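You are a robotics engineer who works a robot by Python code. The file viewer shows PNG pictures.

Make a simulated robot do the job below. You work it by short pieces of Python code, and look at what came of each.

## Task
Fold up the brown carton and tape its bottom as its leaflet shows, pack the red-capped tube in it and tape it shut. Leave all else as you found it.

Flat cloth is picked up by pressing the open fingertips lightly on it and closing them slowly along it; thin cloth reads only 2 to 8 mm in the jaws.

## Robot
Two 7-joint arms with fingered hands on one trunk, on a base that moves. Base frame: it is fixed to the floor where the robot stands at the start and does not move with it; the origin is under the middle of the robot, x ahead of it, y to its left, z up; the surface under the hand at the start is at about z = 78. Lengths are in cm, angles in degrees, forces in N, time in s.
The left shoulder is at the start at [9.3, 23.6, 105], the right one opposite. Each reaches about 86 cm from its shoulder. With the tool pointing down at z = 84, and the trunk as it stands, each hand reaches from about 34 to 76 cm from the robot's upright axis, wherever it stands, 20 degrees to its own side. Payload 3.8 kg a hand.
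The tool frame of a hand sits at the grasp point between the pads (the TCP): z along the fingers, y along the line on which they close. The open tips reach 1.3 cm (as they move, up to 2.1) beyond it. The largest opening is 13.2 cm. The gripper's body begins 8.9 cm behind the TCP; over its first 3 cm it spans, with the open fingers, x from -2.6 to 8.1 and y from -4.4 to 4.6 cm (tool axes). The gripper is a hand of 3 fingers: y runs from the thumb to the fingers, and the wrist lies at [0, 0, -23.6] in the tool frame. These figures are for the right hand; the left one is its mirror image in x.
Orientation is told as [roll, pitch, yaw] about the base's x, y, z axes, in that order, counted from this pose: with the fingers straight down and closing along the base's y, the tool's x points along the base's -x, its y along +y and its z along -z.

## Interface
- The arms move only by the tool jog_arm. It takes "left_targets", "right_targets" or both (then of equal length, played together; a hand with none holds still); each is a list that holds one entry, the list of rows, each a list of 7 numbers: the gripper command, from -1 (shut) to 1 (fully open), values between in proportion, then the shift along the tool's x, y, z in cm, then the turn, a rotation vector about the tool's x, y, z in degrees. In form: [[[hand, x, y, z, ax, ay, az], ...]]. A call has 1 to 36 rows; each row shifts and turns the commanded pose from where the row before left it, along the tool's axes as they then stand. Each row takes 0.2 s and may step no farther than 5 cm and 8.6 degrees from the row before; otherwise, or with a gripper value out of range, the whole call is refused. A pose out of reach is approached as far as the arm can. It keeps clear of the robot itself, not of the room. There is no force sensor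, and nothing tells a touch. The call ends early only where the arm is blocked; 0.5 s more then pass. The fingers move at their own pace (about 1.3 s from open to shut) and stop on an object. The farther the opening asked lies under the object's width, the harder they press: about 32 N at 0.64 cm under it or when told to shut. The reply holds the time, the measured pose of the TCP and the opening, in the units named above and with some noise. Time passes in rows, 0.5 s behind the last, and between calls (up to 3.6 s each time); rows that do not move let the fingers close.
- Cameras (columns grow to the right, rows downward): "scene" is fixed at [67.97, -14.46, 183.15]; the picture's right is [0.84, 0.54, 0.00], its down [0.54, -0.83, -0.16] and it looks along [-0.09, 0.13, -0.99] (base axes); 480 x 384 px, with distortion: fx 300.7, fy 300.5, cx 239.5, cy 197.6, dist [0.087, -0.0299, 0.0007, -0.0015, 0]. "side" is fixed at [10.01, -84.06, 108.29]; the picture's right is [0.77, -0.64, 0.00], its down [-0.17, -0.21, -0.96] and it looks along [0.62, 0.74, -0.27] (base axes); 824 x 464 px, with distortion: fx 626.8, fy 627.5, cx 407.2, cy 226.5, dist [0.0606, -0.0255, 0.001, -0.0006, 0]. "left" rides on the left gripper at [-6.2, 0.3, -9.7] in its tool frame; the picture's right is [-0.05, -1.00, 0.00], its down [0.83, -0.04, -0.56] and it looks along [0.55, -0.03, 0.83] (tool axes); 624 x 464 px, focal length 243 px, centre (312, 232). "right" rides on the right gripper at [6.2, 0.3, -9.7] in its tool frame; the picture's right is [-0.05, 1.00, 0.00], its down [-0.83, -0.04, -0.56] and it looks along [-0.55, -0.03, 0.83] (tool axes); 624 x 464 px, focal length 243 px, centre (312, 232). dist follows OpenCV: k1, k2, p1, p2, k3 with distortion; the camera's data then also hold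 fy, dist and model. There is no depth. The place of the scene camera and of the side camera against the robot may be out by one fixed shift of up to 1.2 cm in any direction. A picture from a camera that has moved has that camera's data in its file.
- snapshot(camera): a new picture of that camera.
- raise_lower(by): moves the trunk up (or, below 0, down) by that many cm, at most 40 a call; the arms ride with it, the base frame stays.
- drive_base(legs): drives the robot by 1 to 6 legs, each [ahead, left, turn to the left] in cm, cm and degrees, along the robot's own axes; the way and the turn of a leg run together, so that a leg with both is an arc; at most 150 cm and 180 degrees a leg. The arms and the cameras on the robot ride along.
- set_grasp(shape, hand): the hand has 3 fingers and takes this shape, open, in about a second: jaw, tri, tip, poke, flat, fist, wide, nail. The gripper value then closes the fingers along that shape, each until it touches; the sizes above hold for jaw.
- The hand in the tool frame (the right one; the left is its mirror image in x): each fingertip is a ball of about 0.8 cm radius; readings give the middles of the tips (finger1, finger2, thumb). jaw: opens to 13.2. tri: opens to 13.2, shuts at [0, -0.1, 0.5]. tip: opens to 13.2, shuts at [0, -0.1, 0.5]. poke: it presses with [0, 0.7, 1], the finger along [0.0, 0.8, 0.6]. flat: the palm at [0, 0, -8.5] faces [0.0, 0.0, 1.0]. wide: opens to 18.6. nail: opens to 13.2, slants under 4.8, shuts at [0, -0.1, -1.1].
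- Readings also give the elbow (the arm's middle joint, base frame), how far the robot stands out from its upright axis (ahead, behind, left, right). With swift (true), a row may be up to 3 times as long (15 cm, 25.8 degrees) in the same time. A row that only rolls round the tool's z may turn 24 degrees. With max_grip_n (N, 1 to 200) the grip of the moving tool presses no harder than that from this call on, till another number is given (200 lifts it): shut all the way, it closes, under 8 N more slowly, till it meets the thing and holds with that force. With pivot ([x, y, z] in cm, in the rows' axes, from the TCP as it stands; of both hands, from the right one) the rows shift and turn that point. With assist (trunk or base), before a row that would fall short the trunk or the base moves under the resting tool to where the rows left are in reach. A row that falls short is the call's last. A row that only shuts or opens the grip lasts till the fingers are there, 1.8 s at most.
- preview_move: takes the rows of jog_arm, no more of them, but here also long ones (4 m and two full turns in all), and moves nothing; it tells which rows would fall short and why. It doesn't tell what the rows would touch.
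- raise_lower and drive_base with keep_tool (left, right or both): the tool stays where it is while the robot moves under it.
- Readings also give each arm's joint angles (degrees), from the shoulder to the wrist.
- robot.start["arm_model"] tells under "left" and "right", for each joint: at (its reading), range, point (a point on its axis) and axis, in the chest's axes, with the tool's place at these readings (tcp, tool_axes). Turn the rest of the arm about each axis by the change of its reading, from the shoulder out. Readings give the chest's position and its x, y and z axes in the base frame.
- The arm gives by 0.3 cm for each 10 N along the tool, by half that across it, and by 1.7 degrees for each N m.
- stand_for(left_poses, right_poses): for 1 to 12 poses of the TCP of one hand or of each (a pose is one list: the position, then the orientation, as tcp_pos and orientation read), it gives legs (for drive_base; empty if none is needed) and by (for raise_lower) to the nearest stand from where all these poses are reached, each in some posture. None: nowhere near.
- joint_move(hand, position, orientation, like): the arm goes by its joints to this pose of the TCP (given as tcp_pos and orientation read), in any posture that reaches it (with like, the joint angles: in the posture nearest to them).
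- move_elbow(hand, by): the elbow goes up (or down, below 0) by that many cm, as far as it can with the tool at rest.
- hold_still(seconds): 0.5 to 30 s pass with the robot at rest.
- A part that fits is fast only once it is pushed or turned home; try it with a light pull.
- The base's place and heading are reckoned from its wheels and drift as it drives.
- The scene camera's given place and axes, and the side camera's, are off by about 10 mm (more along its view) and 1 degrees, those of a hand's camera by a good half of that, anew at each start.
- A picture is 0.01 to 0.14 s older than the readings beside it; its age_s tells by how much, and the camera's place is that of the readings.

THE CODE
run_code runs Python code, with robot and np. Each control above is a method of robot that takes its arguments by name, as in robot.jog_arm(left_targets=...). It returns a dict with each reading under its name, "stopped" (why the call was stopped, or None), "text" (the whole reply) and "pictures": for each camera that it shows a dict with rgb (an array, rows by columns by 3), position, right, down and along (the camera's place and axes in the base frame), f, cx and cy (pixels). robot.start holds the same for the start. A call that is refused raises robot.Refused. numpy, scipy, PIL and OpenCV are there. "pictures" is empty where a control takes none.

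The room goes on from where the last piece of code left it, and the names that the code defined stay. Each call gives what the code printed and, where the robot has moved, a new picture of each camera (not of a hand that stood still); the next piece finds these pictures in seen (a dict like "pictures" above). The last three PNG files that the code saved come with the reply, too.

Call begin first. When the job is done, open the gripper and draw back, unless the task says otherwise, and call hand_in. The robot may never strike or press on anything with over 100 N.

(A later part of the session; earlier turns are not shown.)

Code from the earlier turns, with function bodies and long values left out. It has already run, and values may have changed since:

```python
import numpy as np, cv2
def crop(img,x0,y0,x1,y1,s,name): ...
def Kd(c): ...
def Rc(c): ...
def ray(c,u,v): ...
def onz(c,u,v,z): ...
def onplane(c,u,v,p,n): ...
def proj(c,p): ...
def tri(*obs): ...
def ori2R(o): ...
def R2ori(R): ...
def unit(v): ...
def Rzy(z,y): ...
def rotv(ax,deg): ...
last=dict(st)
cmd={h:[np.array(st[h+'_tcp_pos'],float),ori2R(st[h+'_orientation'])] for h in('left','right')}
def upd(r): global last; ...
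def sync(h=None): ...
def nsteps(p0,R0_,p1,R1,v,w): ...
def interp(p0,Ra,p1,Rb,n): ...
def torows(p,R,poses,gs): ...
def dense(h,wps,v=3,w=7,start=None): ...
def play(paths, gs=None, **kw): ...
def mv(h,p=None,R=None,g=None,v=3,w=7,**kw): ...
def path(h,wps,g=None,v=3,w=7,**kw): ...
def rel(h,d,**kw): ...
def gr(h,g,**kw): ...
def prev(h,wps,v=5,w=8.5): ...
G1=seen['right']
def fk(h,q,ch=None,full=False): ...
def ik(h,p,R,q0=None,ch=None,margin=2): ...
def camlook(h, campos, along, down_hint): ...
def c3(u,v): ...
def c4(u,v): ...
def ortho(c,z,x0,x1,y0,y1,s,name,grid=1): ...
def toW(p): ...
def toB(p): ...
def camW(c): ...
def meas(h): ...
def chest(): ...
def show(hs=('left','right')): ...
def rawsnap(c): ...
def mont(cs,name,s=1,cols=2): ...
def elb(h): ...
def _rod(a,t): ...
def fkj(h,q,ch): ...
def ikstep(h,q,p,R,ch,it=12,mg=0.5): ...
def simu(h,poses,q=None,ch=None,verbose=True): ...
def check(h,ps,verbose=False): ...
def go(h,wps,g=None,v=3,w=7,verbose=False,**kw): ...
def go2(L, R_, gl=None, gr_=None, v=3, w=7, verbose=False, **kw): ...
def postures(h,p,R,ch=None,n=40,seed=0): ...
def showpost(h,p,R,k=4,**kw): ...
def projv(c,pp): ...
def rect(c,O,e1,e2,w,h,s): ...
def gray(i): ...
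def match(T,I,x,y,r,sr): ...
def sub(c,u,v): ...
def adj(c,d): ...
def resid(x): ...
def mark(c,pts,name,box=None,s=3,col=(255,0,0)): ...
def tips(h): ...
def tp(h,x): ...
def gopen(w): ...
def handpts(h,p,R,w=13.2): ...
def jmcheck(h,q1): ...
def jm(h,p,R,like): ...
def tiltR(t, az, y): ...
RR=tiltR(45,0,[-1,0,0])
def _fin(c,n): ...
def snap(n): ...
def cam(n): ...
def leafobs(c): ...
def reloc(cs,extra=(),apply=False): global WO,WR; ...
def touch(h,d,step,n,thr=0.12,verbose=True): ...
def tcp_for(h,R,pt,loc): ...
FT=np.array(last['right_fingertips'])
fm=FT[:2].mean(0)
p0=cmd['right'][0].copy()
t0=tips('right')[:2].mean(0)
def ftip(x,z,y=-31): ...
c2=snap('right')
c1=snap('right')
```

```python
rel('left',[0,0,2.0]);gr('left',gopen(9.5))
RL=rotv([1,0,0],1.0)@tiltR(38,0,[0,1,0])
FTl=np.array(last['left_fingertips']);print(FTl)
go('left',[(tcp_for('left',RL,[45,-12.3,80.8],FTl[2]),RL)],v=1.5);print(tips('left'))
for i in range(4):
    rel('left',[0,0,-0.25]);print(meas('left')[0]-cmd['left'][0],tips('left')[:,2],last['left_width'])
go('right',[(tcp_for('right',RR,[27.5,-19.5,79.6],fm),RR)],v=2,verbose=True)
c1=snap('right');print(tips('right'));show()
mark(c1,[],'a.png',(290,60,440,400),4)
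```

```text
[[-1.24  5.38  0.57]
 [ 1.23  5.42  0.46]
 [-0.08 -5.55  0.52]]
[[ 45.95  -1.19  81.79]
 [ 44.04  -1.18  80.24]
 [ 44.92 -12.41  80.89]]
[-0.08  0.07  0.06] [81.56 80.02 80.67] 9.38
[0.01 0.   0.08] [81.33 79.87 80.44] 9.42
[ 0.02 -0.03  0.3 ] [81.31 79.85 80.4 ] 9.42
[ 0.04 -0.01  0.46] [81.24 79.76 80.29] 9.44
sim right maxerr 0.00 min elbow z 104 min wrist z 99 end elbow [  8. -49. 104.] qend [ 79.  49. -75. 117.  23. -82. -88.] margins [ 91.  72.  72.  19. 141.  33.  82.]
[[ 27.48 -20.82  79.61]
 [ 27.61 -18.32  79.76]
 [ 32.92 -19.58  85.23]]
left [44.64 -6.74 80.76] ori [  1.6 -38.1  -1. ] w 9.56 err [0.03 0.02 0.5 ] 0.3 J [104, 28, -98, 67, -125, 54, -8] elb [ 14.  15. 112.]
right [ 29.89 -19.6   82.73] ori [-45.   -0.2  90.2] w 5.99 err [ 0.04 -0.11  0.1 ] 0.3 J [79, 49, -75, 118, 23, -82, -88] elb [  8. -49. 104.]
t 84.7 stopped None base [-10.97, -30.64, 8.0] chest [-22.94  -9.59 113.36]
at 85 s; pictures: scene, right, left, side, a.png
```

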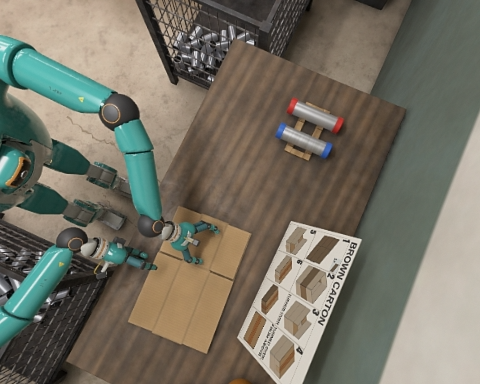

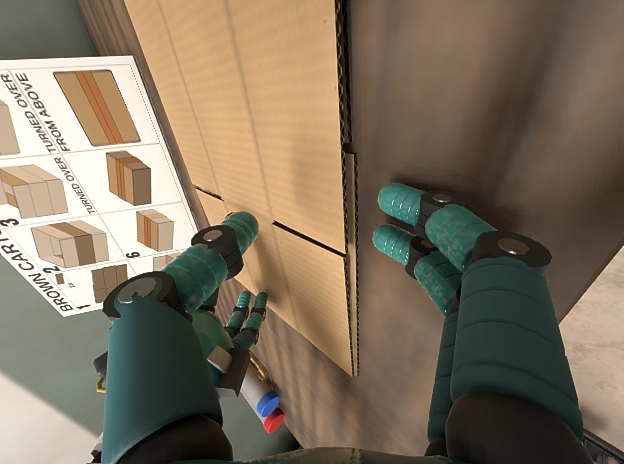

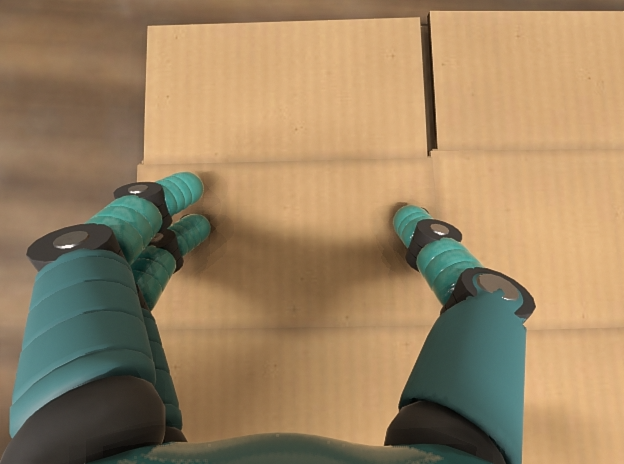

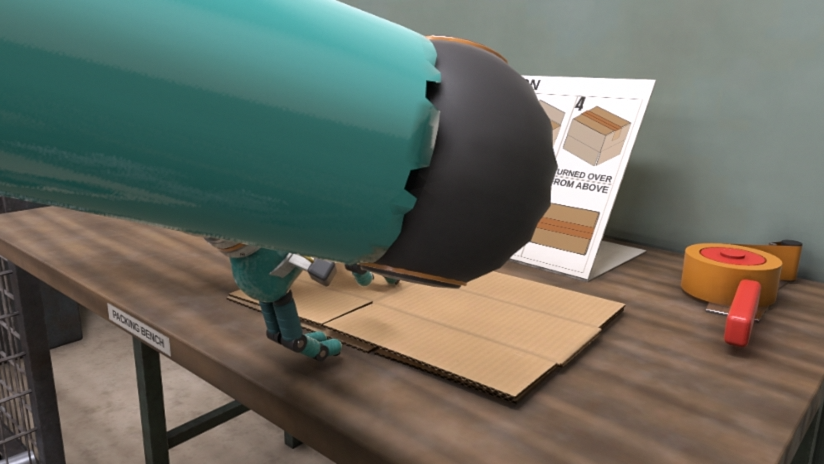

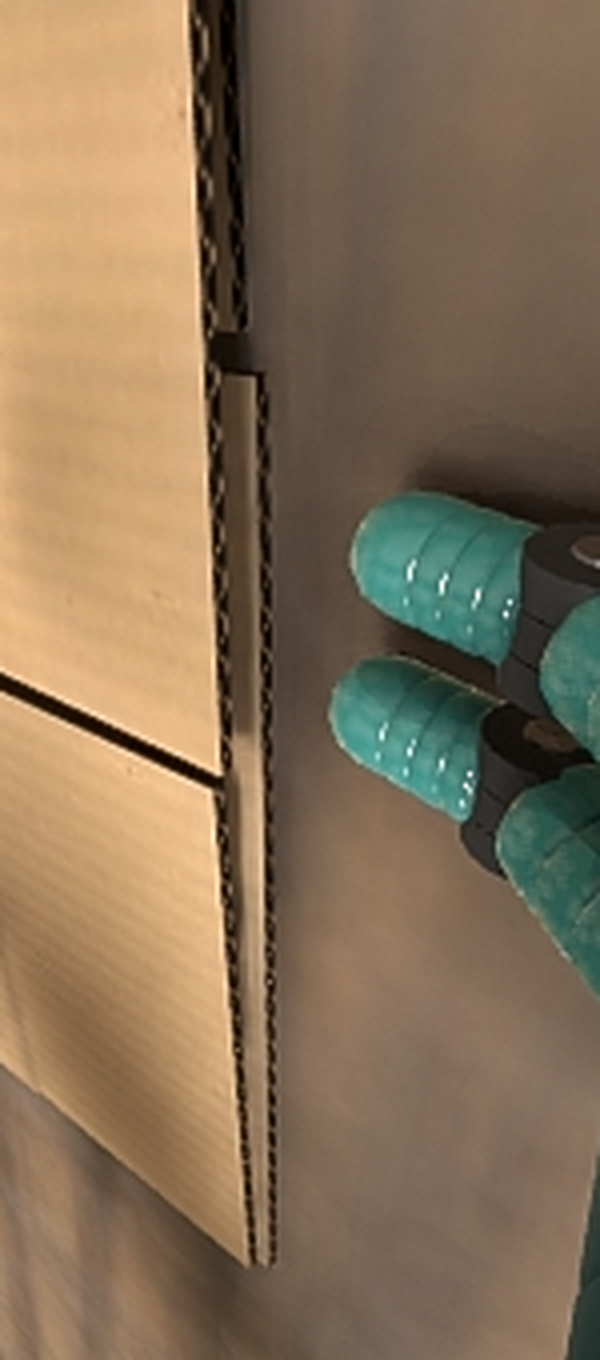

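```python
cs=cam('side');cl=cam('left')
for z in (79.3,79.6): print('top corner',z,onz(c1,344.3,252.5,z),onz(c1,290+205/4-.5,60+370/4-.5,z),onz(c1,290+190/4-.5,60,z))
for z in (78.3,): print('bottom corner',z,onz(c1,353.8,153.3,z),onz(c1,356.3,153.3,78))
print(tri((c1,344.3,252.5),(cs,326,325.5)))
print('hinge',onz(c1,273,221,79.6),tri((c1,273,221),(cs,372,302)))
mark(cs,[],'a.png',(290,290,420,370),10)
```

```text
top corner 79.3 [ 30.75 -15.36  79.3 ] [ 31.18 -22.3   79.3 ] [ 31.47 -26.52  79.3 ]
top corner 79.6 [ 30.52 -15.67  79.6 ] [ 30.93 -22.41  79.6 ] [ 31.22 -26.51  79.6 ]
bottom corner 78.3 [ 31.01 -22.02  78.3 ] [ 31.05 -21.94  78.  ]
(array([ 30.79, -15.47,  79.32]), [0.1, 0.1])
hinge [ 38.67 -15.03  79.6 ] (array([ 38.44, -15.16,  79.69]), [0.05, 0.05])
at 85 s; pictures: a.png
```

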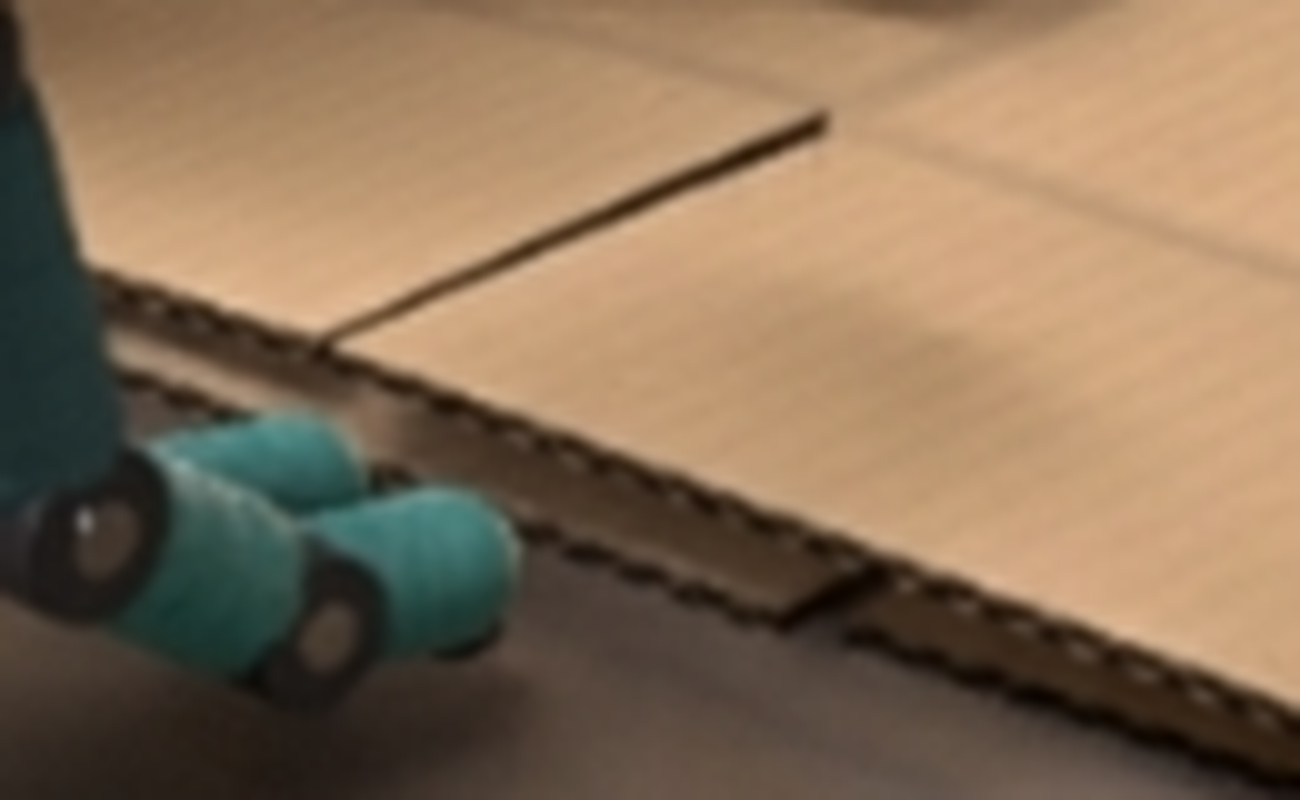

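```python
RR2=rotv([0,0,1],4)@tiltR(40,0,[-1,0,0])
go('right',[(tcp_for('right',RR2,[29.3,-19.2,79.3],fm),RR2)],v=1)
for i in range(3):
    rel('right',[0,0,-0.17]);print(meas('right')[0]-cmd['right'][0],tips('right')[:2].ravel(),last['right_width'])
for i in range(6):
    rel('right',[0.22,0,0]);print(meas('right')[0]-cmd['right'][0],tips('right')[:2].ravel(),last['right_width'])
c1=snap('right');mark(c1,[],'a.png',(300,100,480,340),5)
```

```text
[-0.02 -0.21  0.07] [ 29.31 -20.62  79.11  29.28 -18.12  79.23] 5.99
[-0.02 -0.27 -0.01] [ 29.31 -20.68  78.86  29.28 -18.18  78.98] 5.99
[ 0.08 -0.13 -0.01] [ 29.4  -20.54  78.69  29.38 -18.04  78.81] 5.99
[-0.05 -0.1  -0.04] [ 29.48 -20.52  78.66  29.46 -18.01  78.78] 5.99
[0.01 0.06 0.01] [ 29.99 -20.3   78.74  29.75 -17.87  78.78] 5.93
[ 0.04 -0.04  0.02] [ 30.17 -20.41  78.81  29.99 -17.96  78.79] 6.0
[-0.06  0.03  0.06] [ 30.07 -20.35  78.74  30.11 -17.9   78.83] 6.05
[ 0.04 -0.11  0.05] [ 30.39 -20.49  78.75  30.3  -18.09  78.78] 6.14
[-0.21 -0.06  0.09] [ 30.35 -20.44  78.78  30.27 -18.04  78.83] 6.1
at 92 s; pictures: scene, right, side, a.png
```

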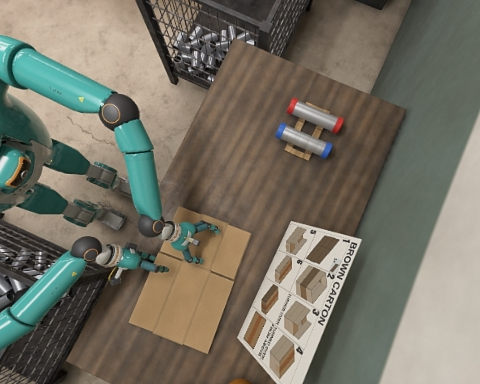

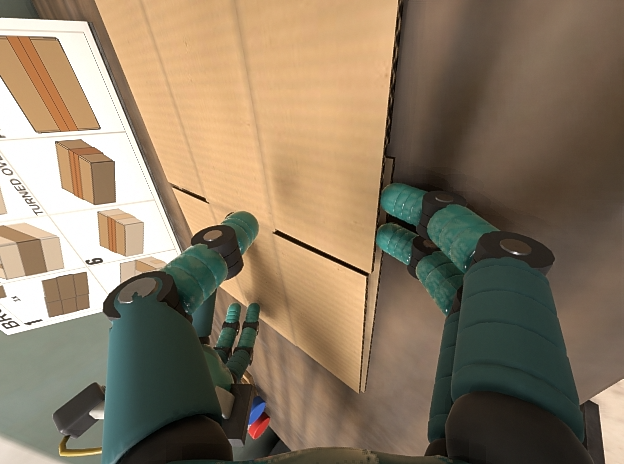

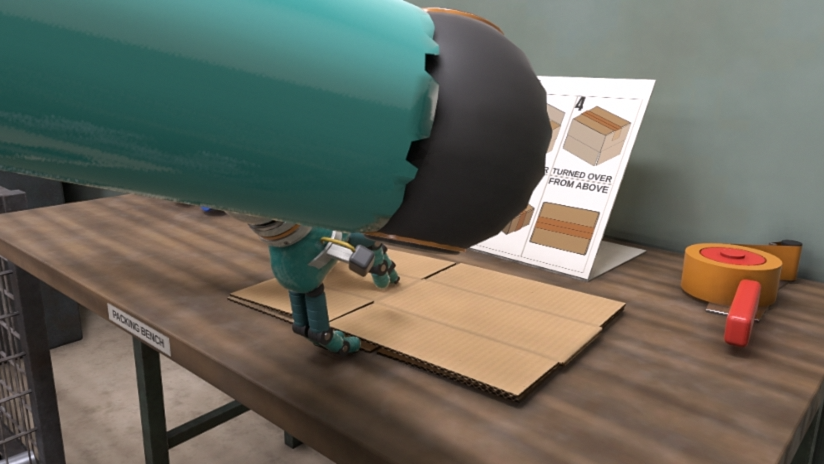

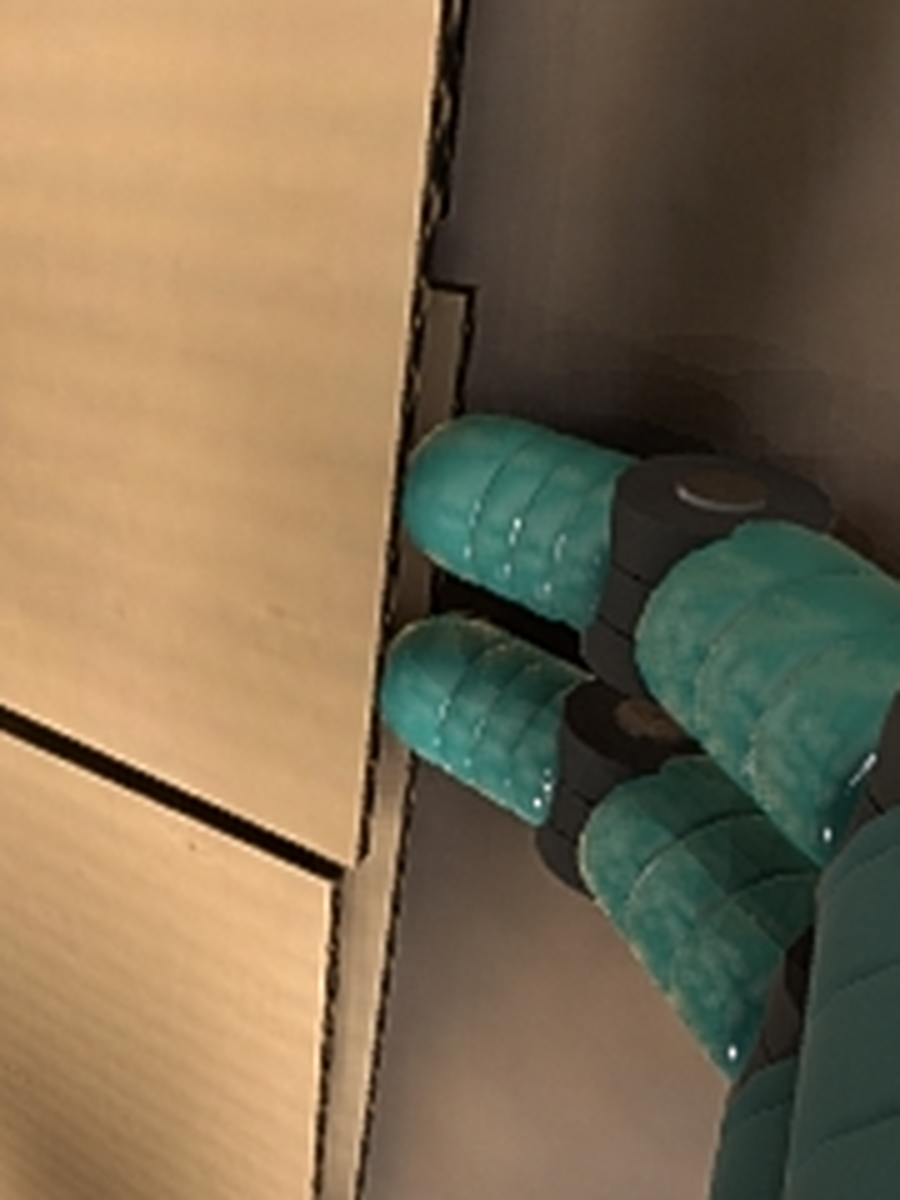

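```python
p0=cmd['right'][0].copy();ims=[]
for d in ([0.1,0,0.3],[0.35,0,0.55],[0.8,0,0.8],[1.4,0,1.0]):
    mv('right',p0+d,v=0.2);print(meas('right')[0]-cmd['right'][0],tips('right')[:2].ravel(),last['right_width'])
    ims.append(mark(snap('right'),[],None,(290,110,470,330),3))
mont(ims,'a.png',1,2)
```

```text
[-0.02 -0.06 -0.05] [ 30.84 -20.45  79.01  30.69 -18.07  79.02] 5.95
[-0.14 -0.25 -0.14] [ 30.95 -20.69  79.15  30.81 -18.26  79.18] 6.02
[-0.11 -0.21 -0.03] [ 31.42 -20.65  79.51  31.18 -18.16  79.51] 6.06
[-0.08 -0.12 -0.16] [ 32.06 -20.56  79.58  31.89 -18.02  79.56] 5.99
at 96 s; pictures: scene, right, side, a.png
```

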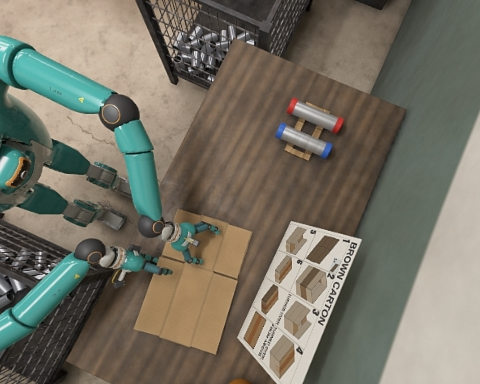

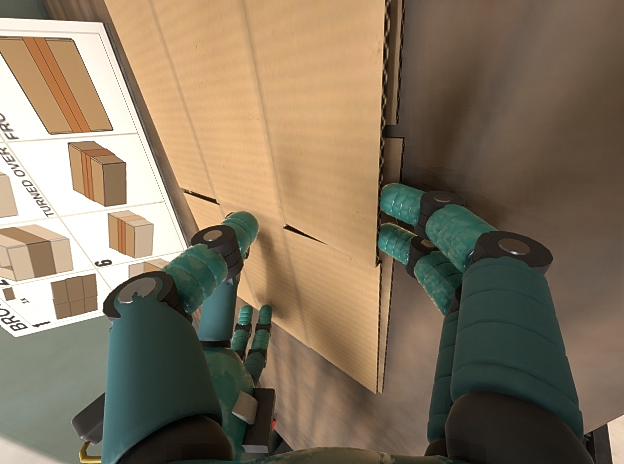

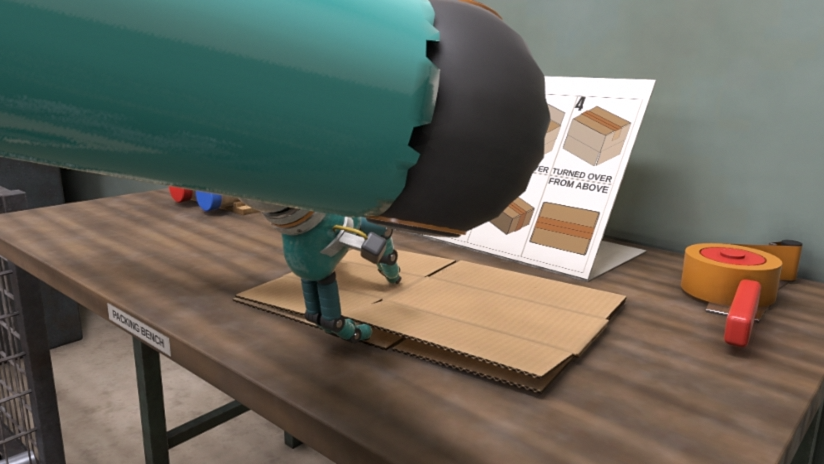

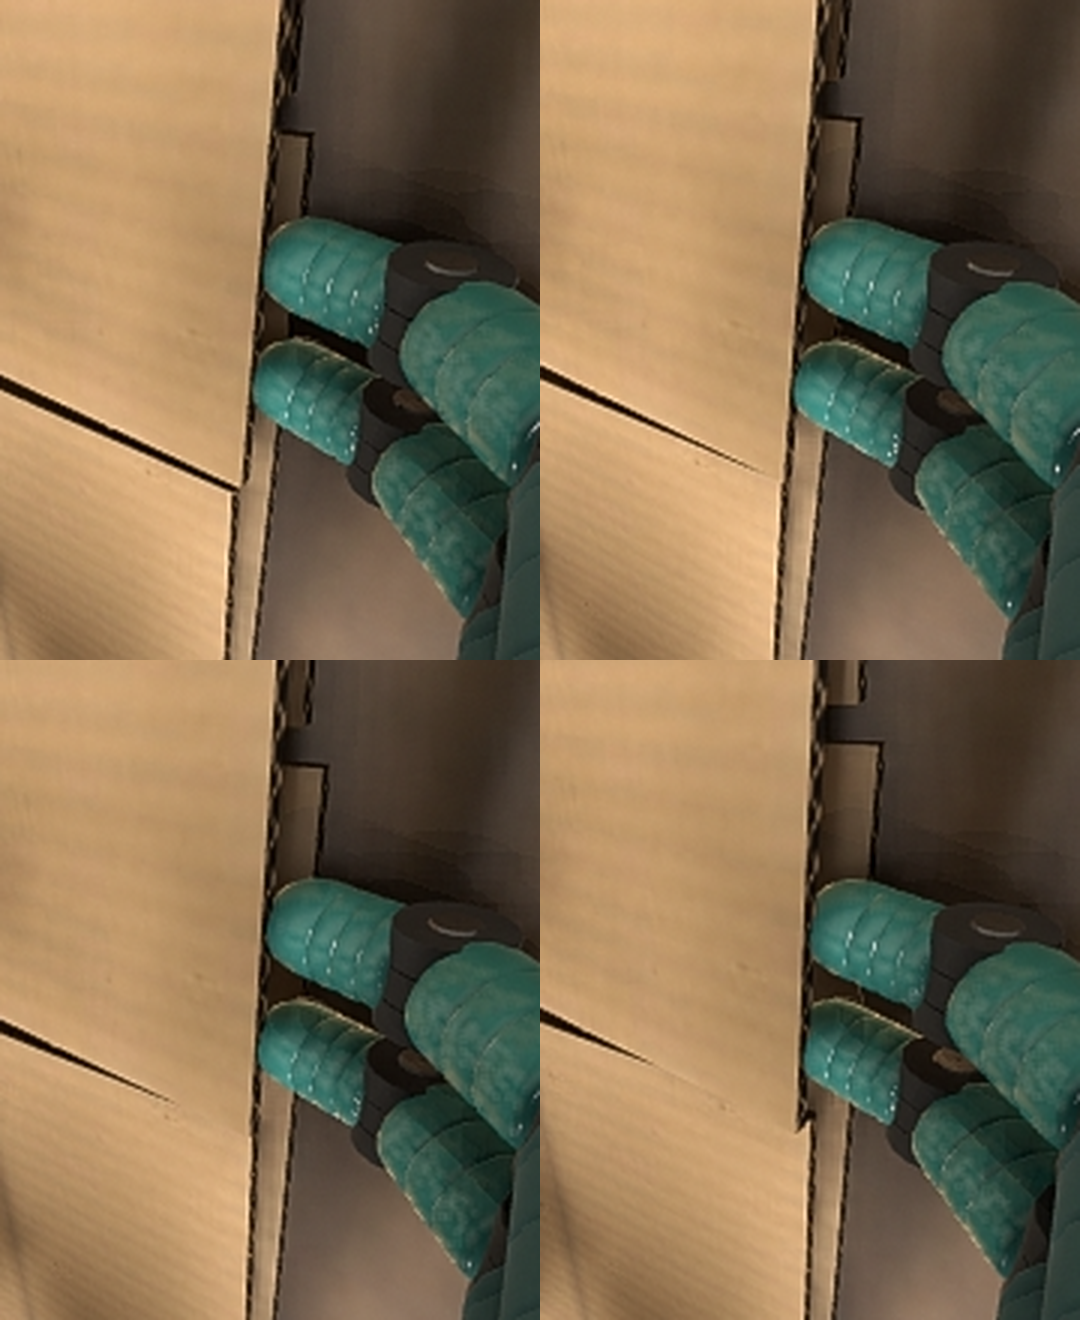

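```python
def RRt(t,yaw=7): return rotv([0,0,1],yaw)@tiltR(t,0,[-1,0,0])
ims=[]
for x,z,t in ((32.45,81.0,45),(33.2,82.4,50),(34.5,83.5,55)):
    R_=RRt(t);go('right',[(tcp_for('right',R_,[x,-19.3,z],fm),R_)],v=0.4,w=1.5);print(meas('right')[0]-cmd['right'][0],tips('right')[:2].ravel(),last['right_width'])
    ims.append(snap('right'))
mont(ims,'a.png',0.8,3);show()
```

```text
[ 0.13 -0.11  0.  ] [ 32.69 -20.55  80.87  32.5  -18.17  80.95] 6.06
[-0.01 -0.05  0.01] [ 33.3  -20.5   82.29  33.01 -18.16  82.34] 6.07
[-0.14 -0.23 -0.11] [ 34.45 -20.71  83.43  34.17 -18.3   83.42] 5.98
left [44.83 -6.79 81.06] ori [  1.4 -38.6  -0.8] w 9.46 err [ 0.21 -0.04  0.8 ] 0.6 J [104, 28, -98, 67, -126, 53, -8] elb [ 14.  15. 111.]
right [ 36.14 -19.3   86.78] ori [-54.6  -0.1  97. ] w 5.98 err [-0.14 -0.23 -0.11] 0.4 J [80, 52, -73, 112, 17, -70, -95] elb [  8. -50. 105.]
t 100.6 stopped None base [-10.97, -30.64, 8.0] chest [-22.92  -9.63 113.36]
at 101 s; pictures: scene, right, side, a.png
```

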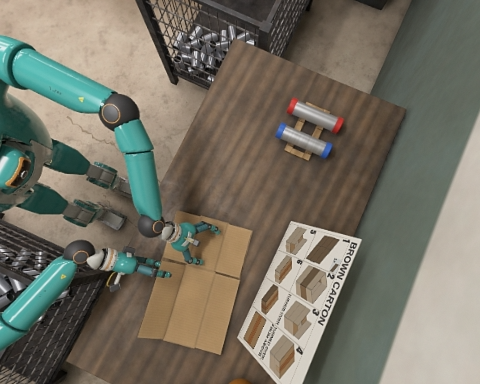

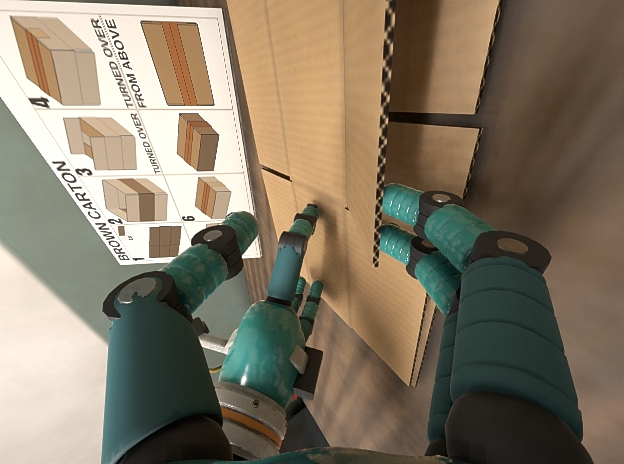

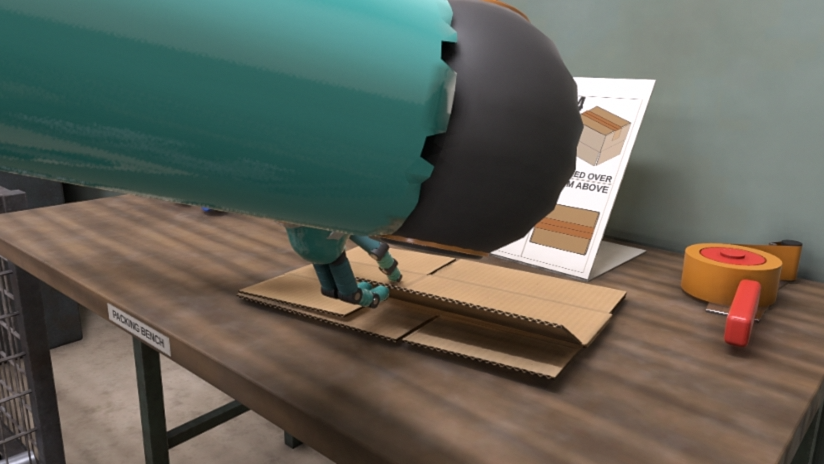

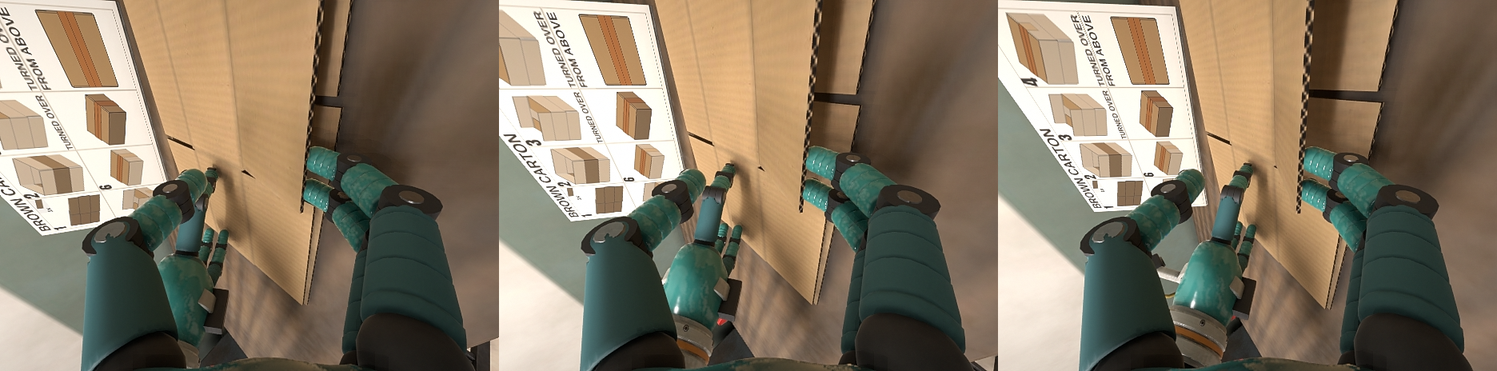

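```python
sc=cam('scene');cs=cam('side');c1=cam('right');cl=snap('left')
ortho(sc,79,18,82,-58,12,14,'a.png',4)
mark(cs,[],'b.png',(220,230,660,400),3.5)
mont([cl],'c.png',1.6,1)
print(tri((sc,221,354),(cs,626,291)),tri((sc,138,336),(cs,556,377)),tri((sc,251,230),(cl,0,0)))
```

```text
(array([ 63.61, -35.48,  79.29]), [0.02, 0.02]) (array([ 36.95, -40.87,  80.21]), [0.52, 0.52]) (array([54.7 ,  5.01, 83.41]), [1.76, 1.76])
at 101 s; pictures: a.png, b.png, c.png
```

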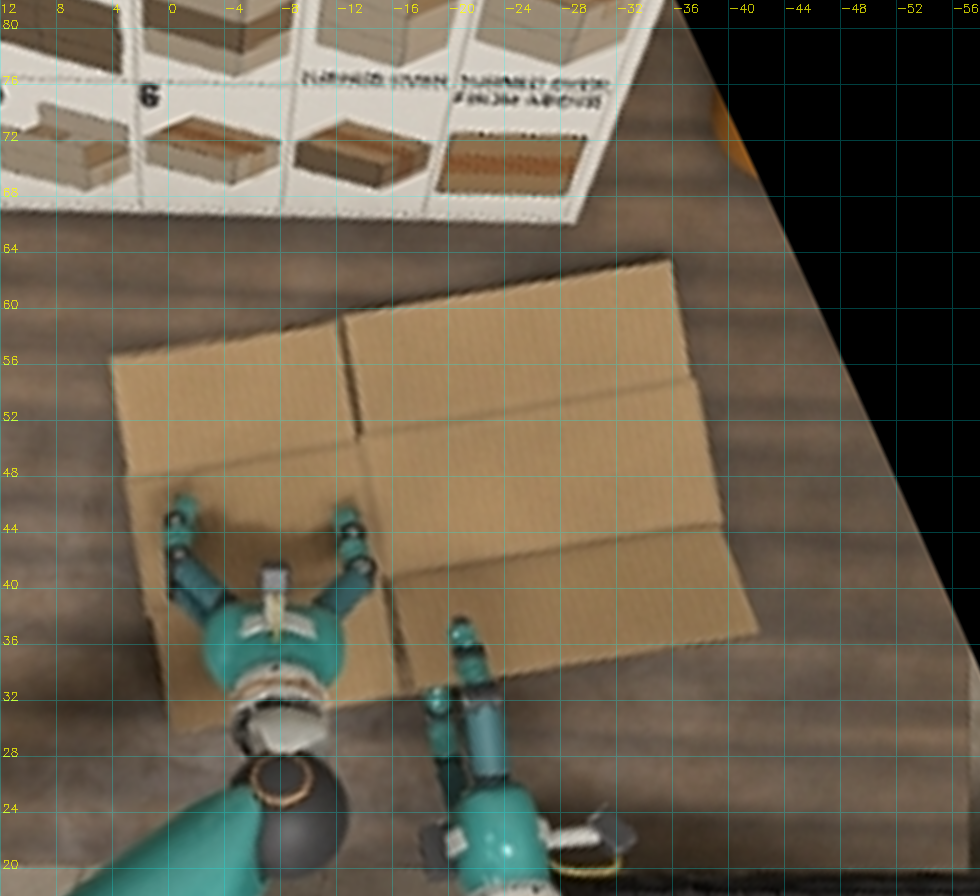

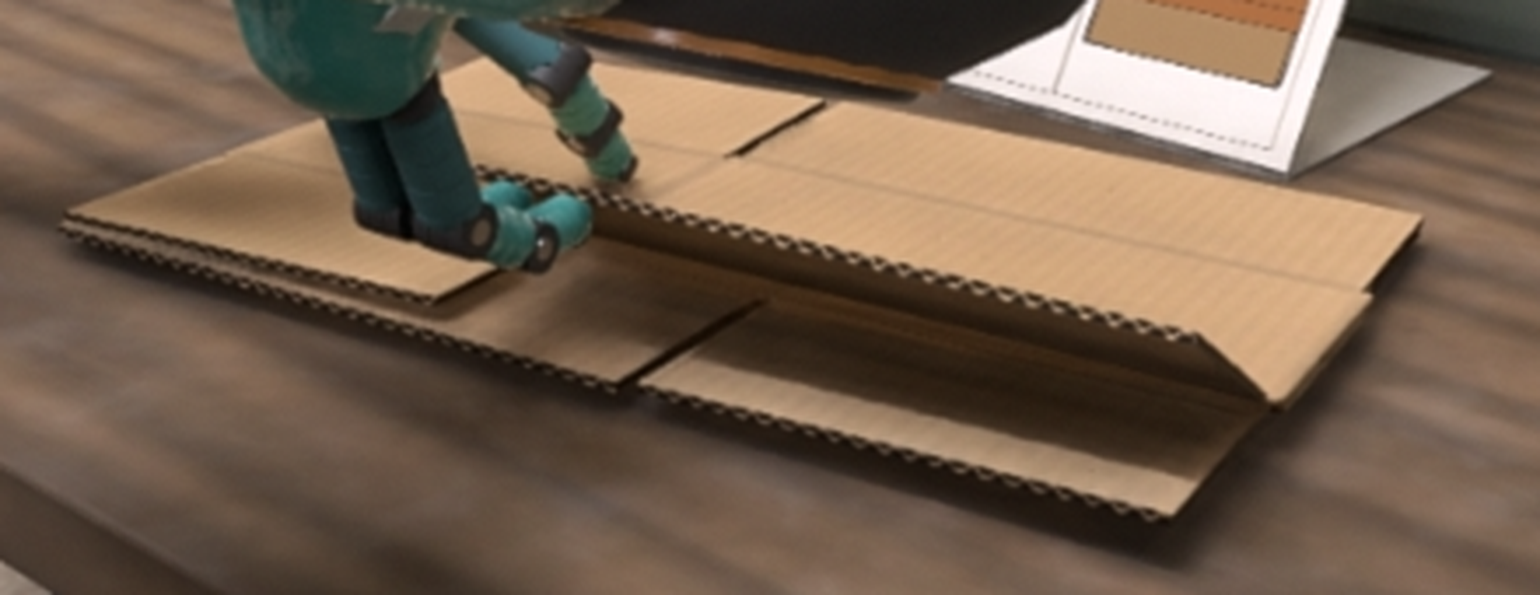

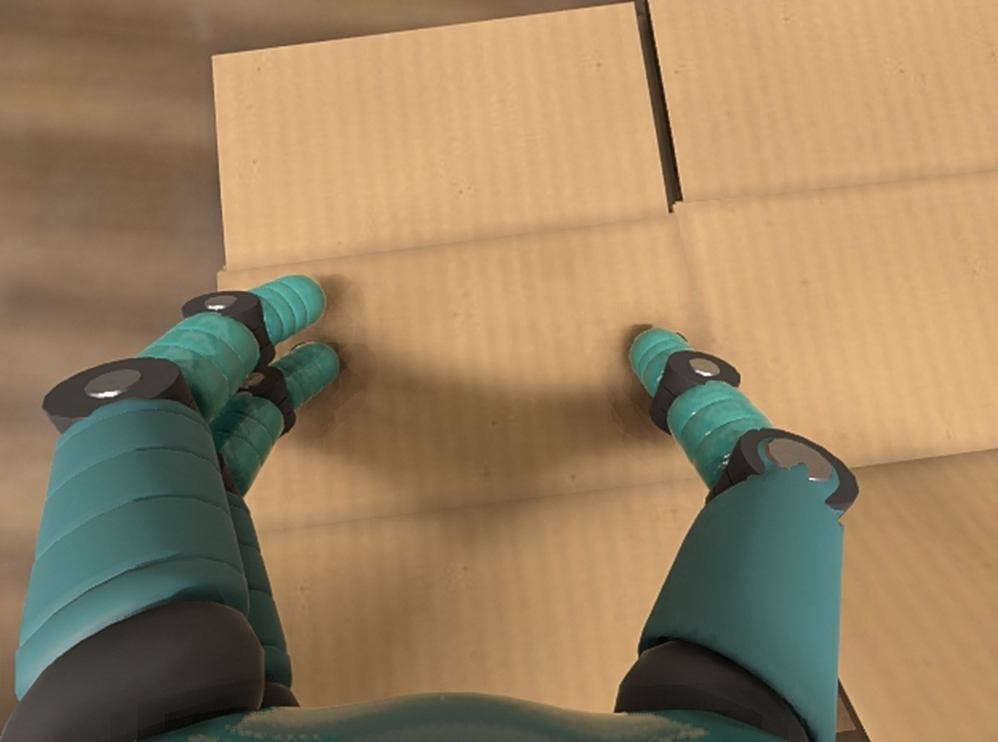

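```python
ims=[]
for x,z in ((34.0,82.4),(33.6,81.4),(33.3,80.5)):
    R_=RRt(50);go('right',[(tcp_for('right',R_,[x,-19.3,z],fm),R_)],v=0.5,w=2.5);print(meas('right')[0]-cmd['right'][0],tips('right')[:2].ravel(),last['right_width'],'left',meas('left')[0]-cmd['left'][0])
    ims.append(mark(snap('side'),[],None,(280,250,640,390),2))
    ims.append(mark(snap('right'),[],None,(250,80,610,360),1))
mont(ims,'a.png',1,2);show()
```

```text
[ 0.09 -0.1   0.08] [ 34.26 -20.56  82.62  33.98 -18.2   82.51] 5.91 left [ 0.21 -0.18  0.57]
[ 0.11 -0.12  0.13] [ 33.88 -20.58  81.67  33.61 -18.21  81.56] 5.94 left [ 0.24 -0.09  0.58]
[ 0.14 -0.05  0.08] [ 33.54 -20.56  80.5   33.34 -18.14  80.61] 5.94 left [ 0.26 -0.05  0.53]
left [44.87 -6.81 80.79] ori [  1.7 -38.2  -1. ] w 9.44 err [ 0.26 -0.05  0.53] 0.4 J [104, 28, -98, 67, -125, 53, -8] elb [ 14.  15. 111.]
right [ 35.5  -19.08  83.8 ] ori [-49.9   0.1  97. ] w 5.94 err [ 0.14 -0.05  0.08] 0.1 J [80, 50, -74, 109, 20, -69, -96] elb [  8. -49. 105.]
t 103.6 stopped None base [-10.97, -30.64, 8.0] chest [-22.89  -9.6  113.36]
at 104 s; pictures: scene, right, side, a.png
```

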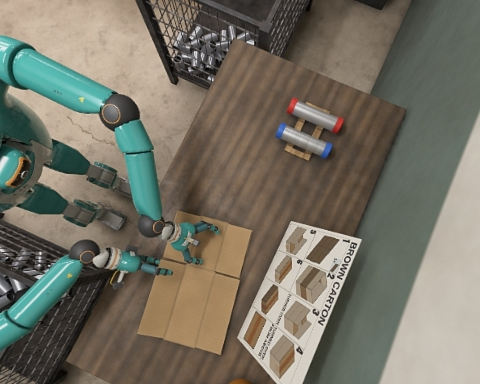

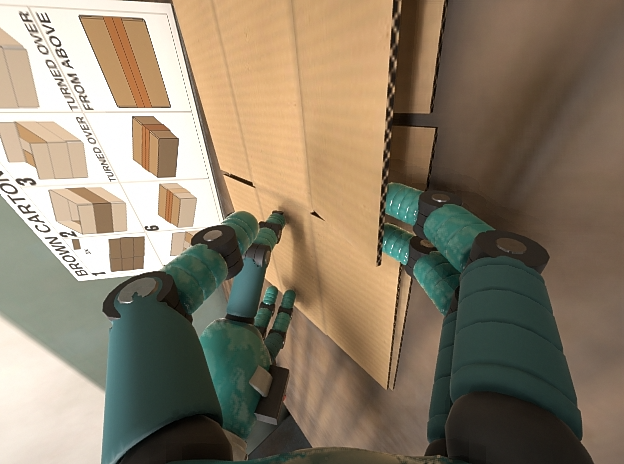

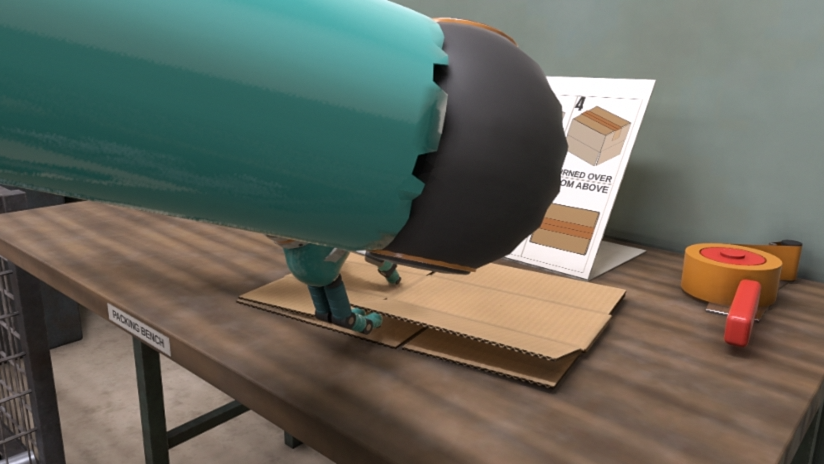

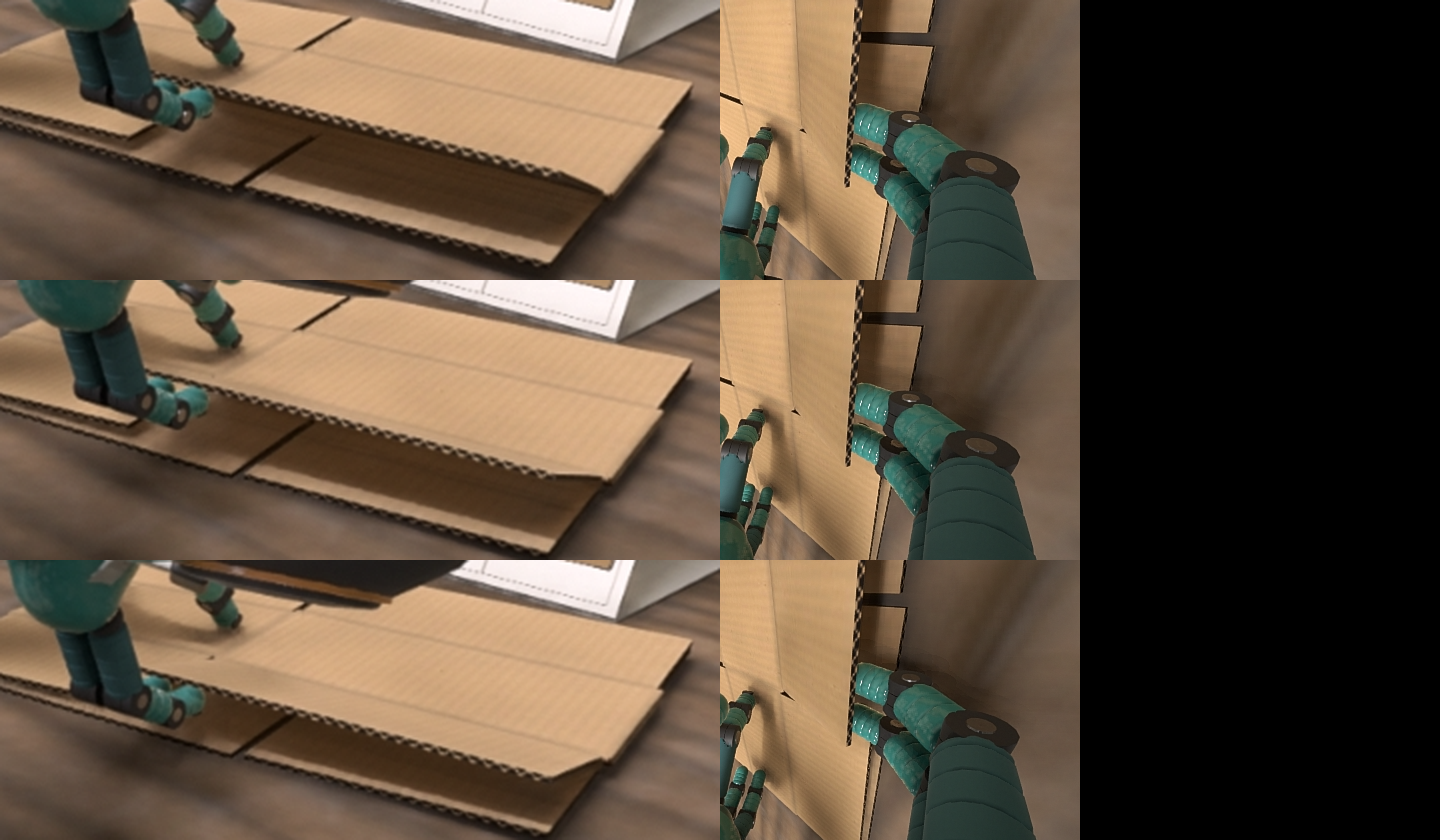

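```python
yaw=9.5;ca=np.array([np.cos(np.radians(yaw)),np.sin(np.radians(yaw)),0]);cb=np.array([-ca[1],ca[0],0]);H0=np.array([40.7,-15.6,0])
def cp(a,b,z): return H0+a*ca+b*cb+[0,0,z]
R_=RRt(44,yaw);ims=[]
for a,b,z in ((-6.0,-3.2,80.0),(-6.0,-9,80.1),(-6.0,-15,80.3)):
    go('right',[(tcp_for('right',R_,cp(a,b,z),fm),R_)],v=0.6,w=2.5);print(meas('right')[0]-cmd['right'][0],tips('right')[:2].ravel(),last['right_width'],'left',meas('left')[0]-cmd['left'][0])
    ims.append(snap('right'))
mont(ims,'a.png',0.8,3);show()
```

```text
[ 0.07  0.01 -0.  ] [ 35.54 -20.92  79.9   35.26 -18.53  79.96] 6.0 left [ 0.21 -0.06  0.58]
[ 0.03 -0.07  0.01] [ 36.46 -26.72  80.01  36.14 -24.3   80.14] 6.02 left [ 0.17 -0.01  0.55]
[ 0.02 -0.26 -0.07] [ 37.44 -32.83  80.13  37.12 -30.41  80.26] 6.01 left [ 0.18 -0.03  0.51]
left [44.8  -6.79 80.77] ori [  1.7 -38.5  -1.1] w 9.34 err [ 0.18 -0.03  0.51] 0.6 J [104, 28, -98, 67, -125, 53, -8] elb [ 14.  15. 111.]
right [ 39.65 -31.24  83.21] ori [-44.2  -0.3  99.5] w 6.01 err [ 0.02 -0.26 -0.07] 0.4 J [79, 65, -74, 101, 38, -48, -113] elb [  5. -55. 109.]
t 110.4 stopped None base [-10.97, -30.64, 8.0] chest [-22.89  -9.59 113.35]
at 110 s; pictures: scene, right, side, a.png
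```

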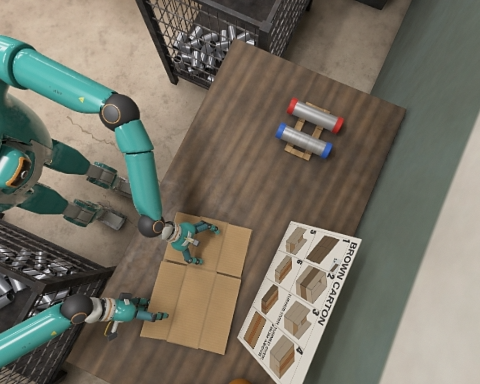

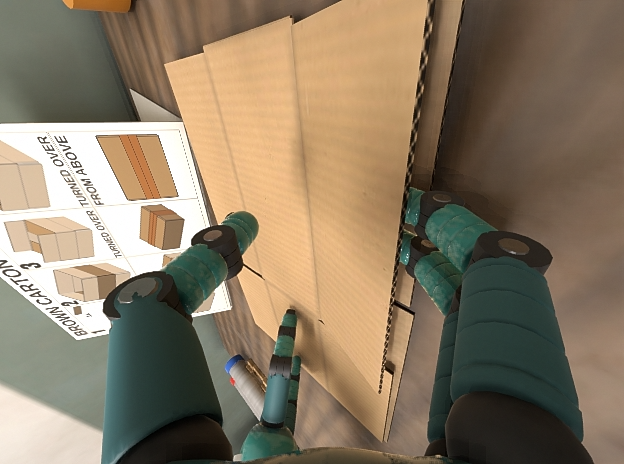

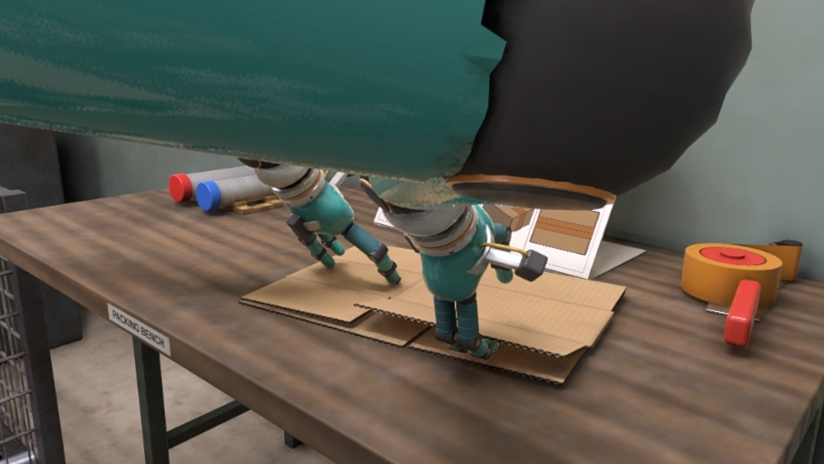

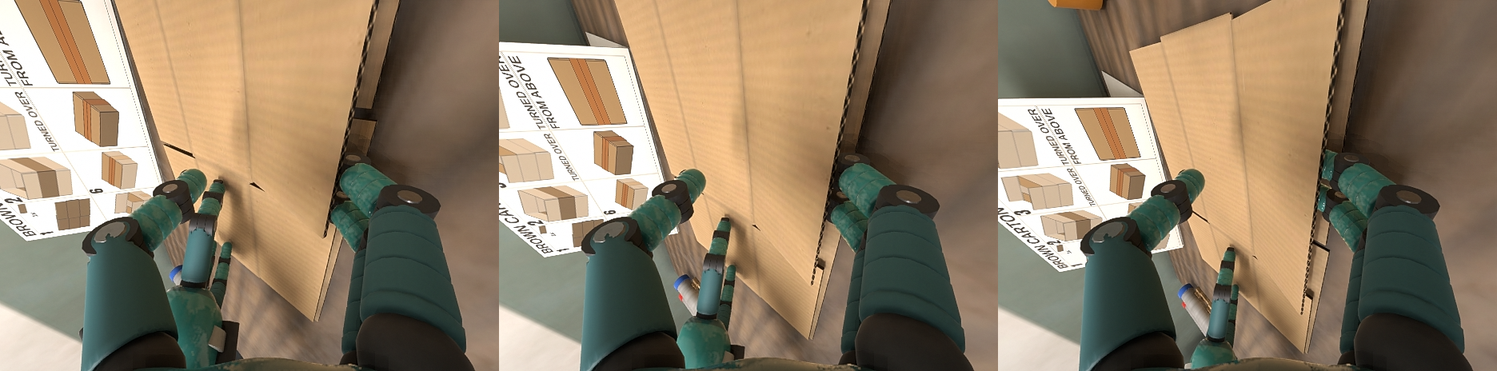

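```python
def rotabout(h,pt,Rm):
    p,R=cmd[h];pt=np.array(pt,float);return (pt+Rm@(p-pt),Rm@R)
pf=tips('left')[1]
p,R=rotabout('left',pf,rotv([1,0,0],4.5));go('left',[(p+[0,0,0.1],R)],v=0.3,w=1);show(['left']);print(tips('left'))
yaw=11.5;ca=np.array([np.cos(np.radians(yaw)),np.sin(np.radians(yaw)),0])
b0=tips('right')[:2].mean(0);R_=RRt(47,yaw)
go('right',[(tcp_for('right',R_,b0+1.6*ca+[0,0,0.1],fm),R_)],v=0.4,w=1);c1=snap('right')
b0=b0+1.6*ca+[0,0,0.1]
ws=np.linspace(6,0.3,12)[1:]
ps=[(tcp_for('right',R_,b0+[0,0,0.5*(i+1)/len(ws)],[0,w/2+0.8,0.48]),R_) for i,w in enumerate(ws)]
play({'right':ps},{'right':[gopen(w) for w in ws]});gr('right',-1)
show();print(last['right_fingertips']);mont([c1,snap('right')],'a.png',1.2)
```

```text
left [44.68 -6.99 80.89] ori [  4.4 -38.6  -2.9] w 9.59 err [ 0.06 -0.21  0.97] 2.2 J [104, 26, -99, 66, -125, 55, -9] elb [ 14.  14. 111.]
t 111.8 stopped None base [-10.98, -30.64, 8.0] chest [-23.04  -9.52 113.3 ]
[[ 45.96  -1.52  81.63]
 [ 44.16  -1.39  79.95]
 [ 44.97 -12.5   80.23]]
left [44.7  -6.96 80.9 ] ori [  4.3 -38.7  -2.8] w 9.59 err [ 0.09 -0.18  0.98] 2.3 J [104, 27, -99, 66, -126, 55, -9] elb [ 14.  14. 111.]
right [ 39.3  -31.11  81.84] ori [-47.1   0.1 101.4] w 1.1 err [ 0.12 -0.06 -0.01] 0.2 J [76, 65, -73, 102, 31, -45, -111] elb [  4. -56. 107.]
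t 116.1 stopped None base [-10.97, -30.64, 8.0] chest [-23.    -9.51 113.29]
[[1.19, 1.16, 0.43], [-1.17, 1.24, 0.45], [0.07, -0.13, -0.28]]
at 116 s; pictures: scene, right, side, a.png
```

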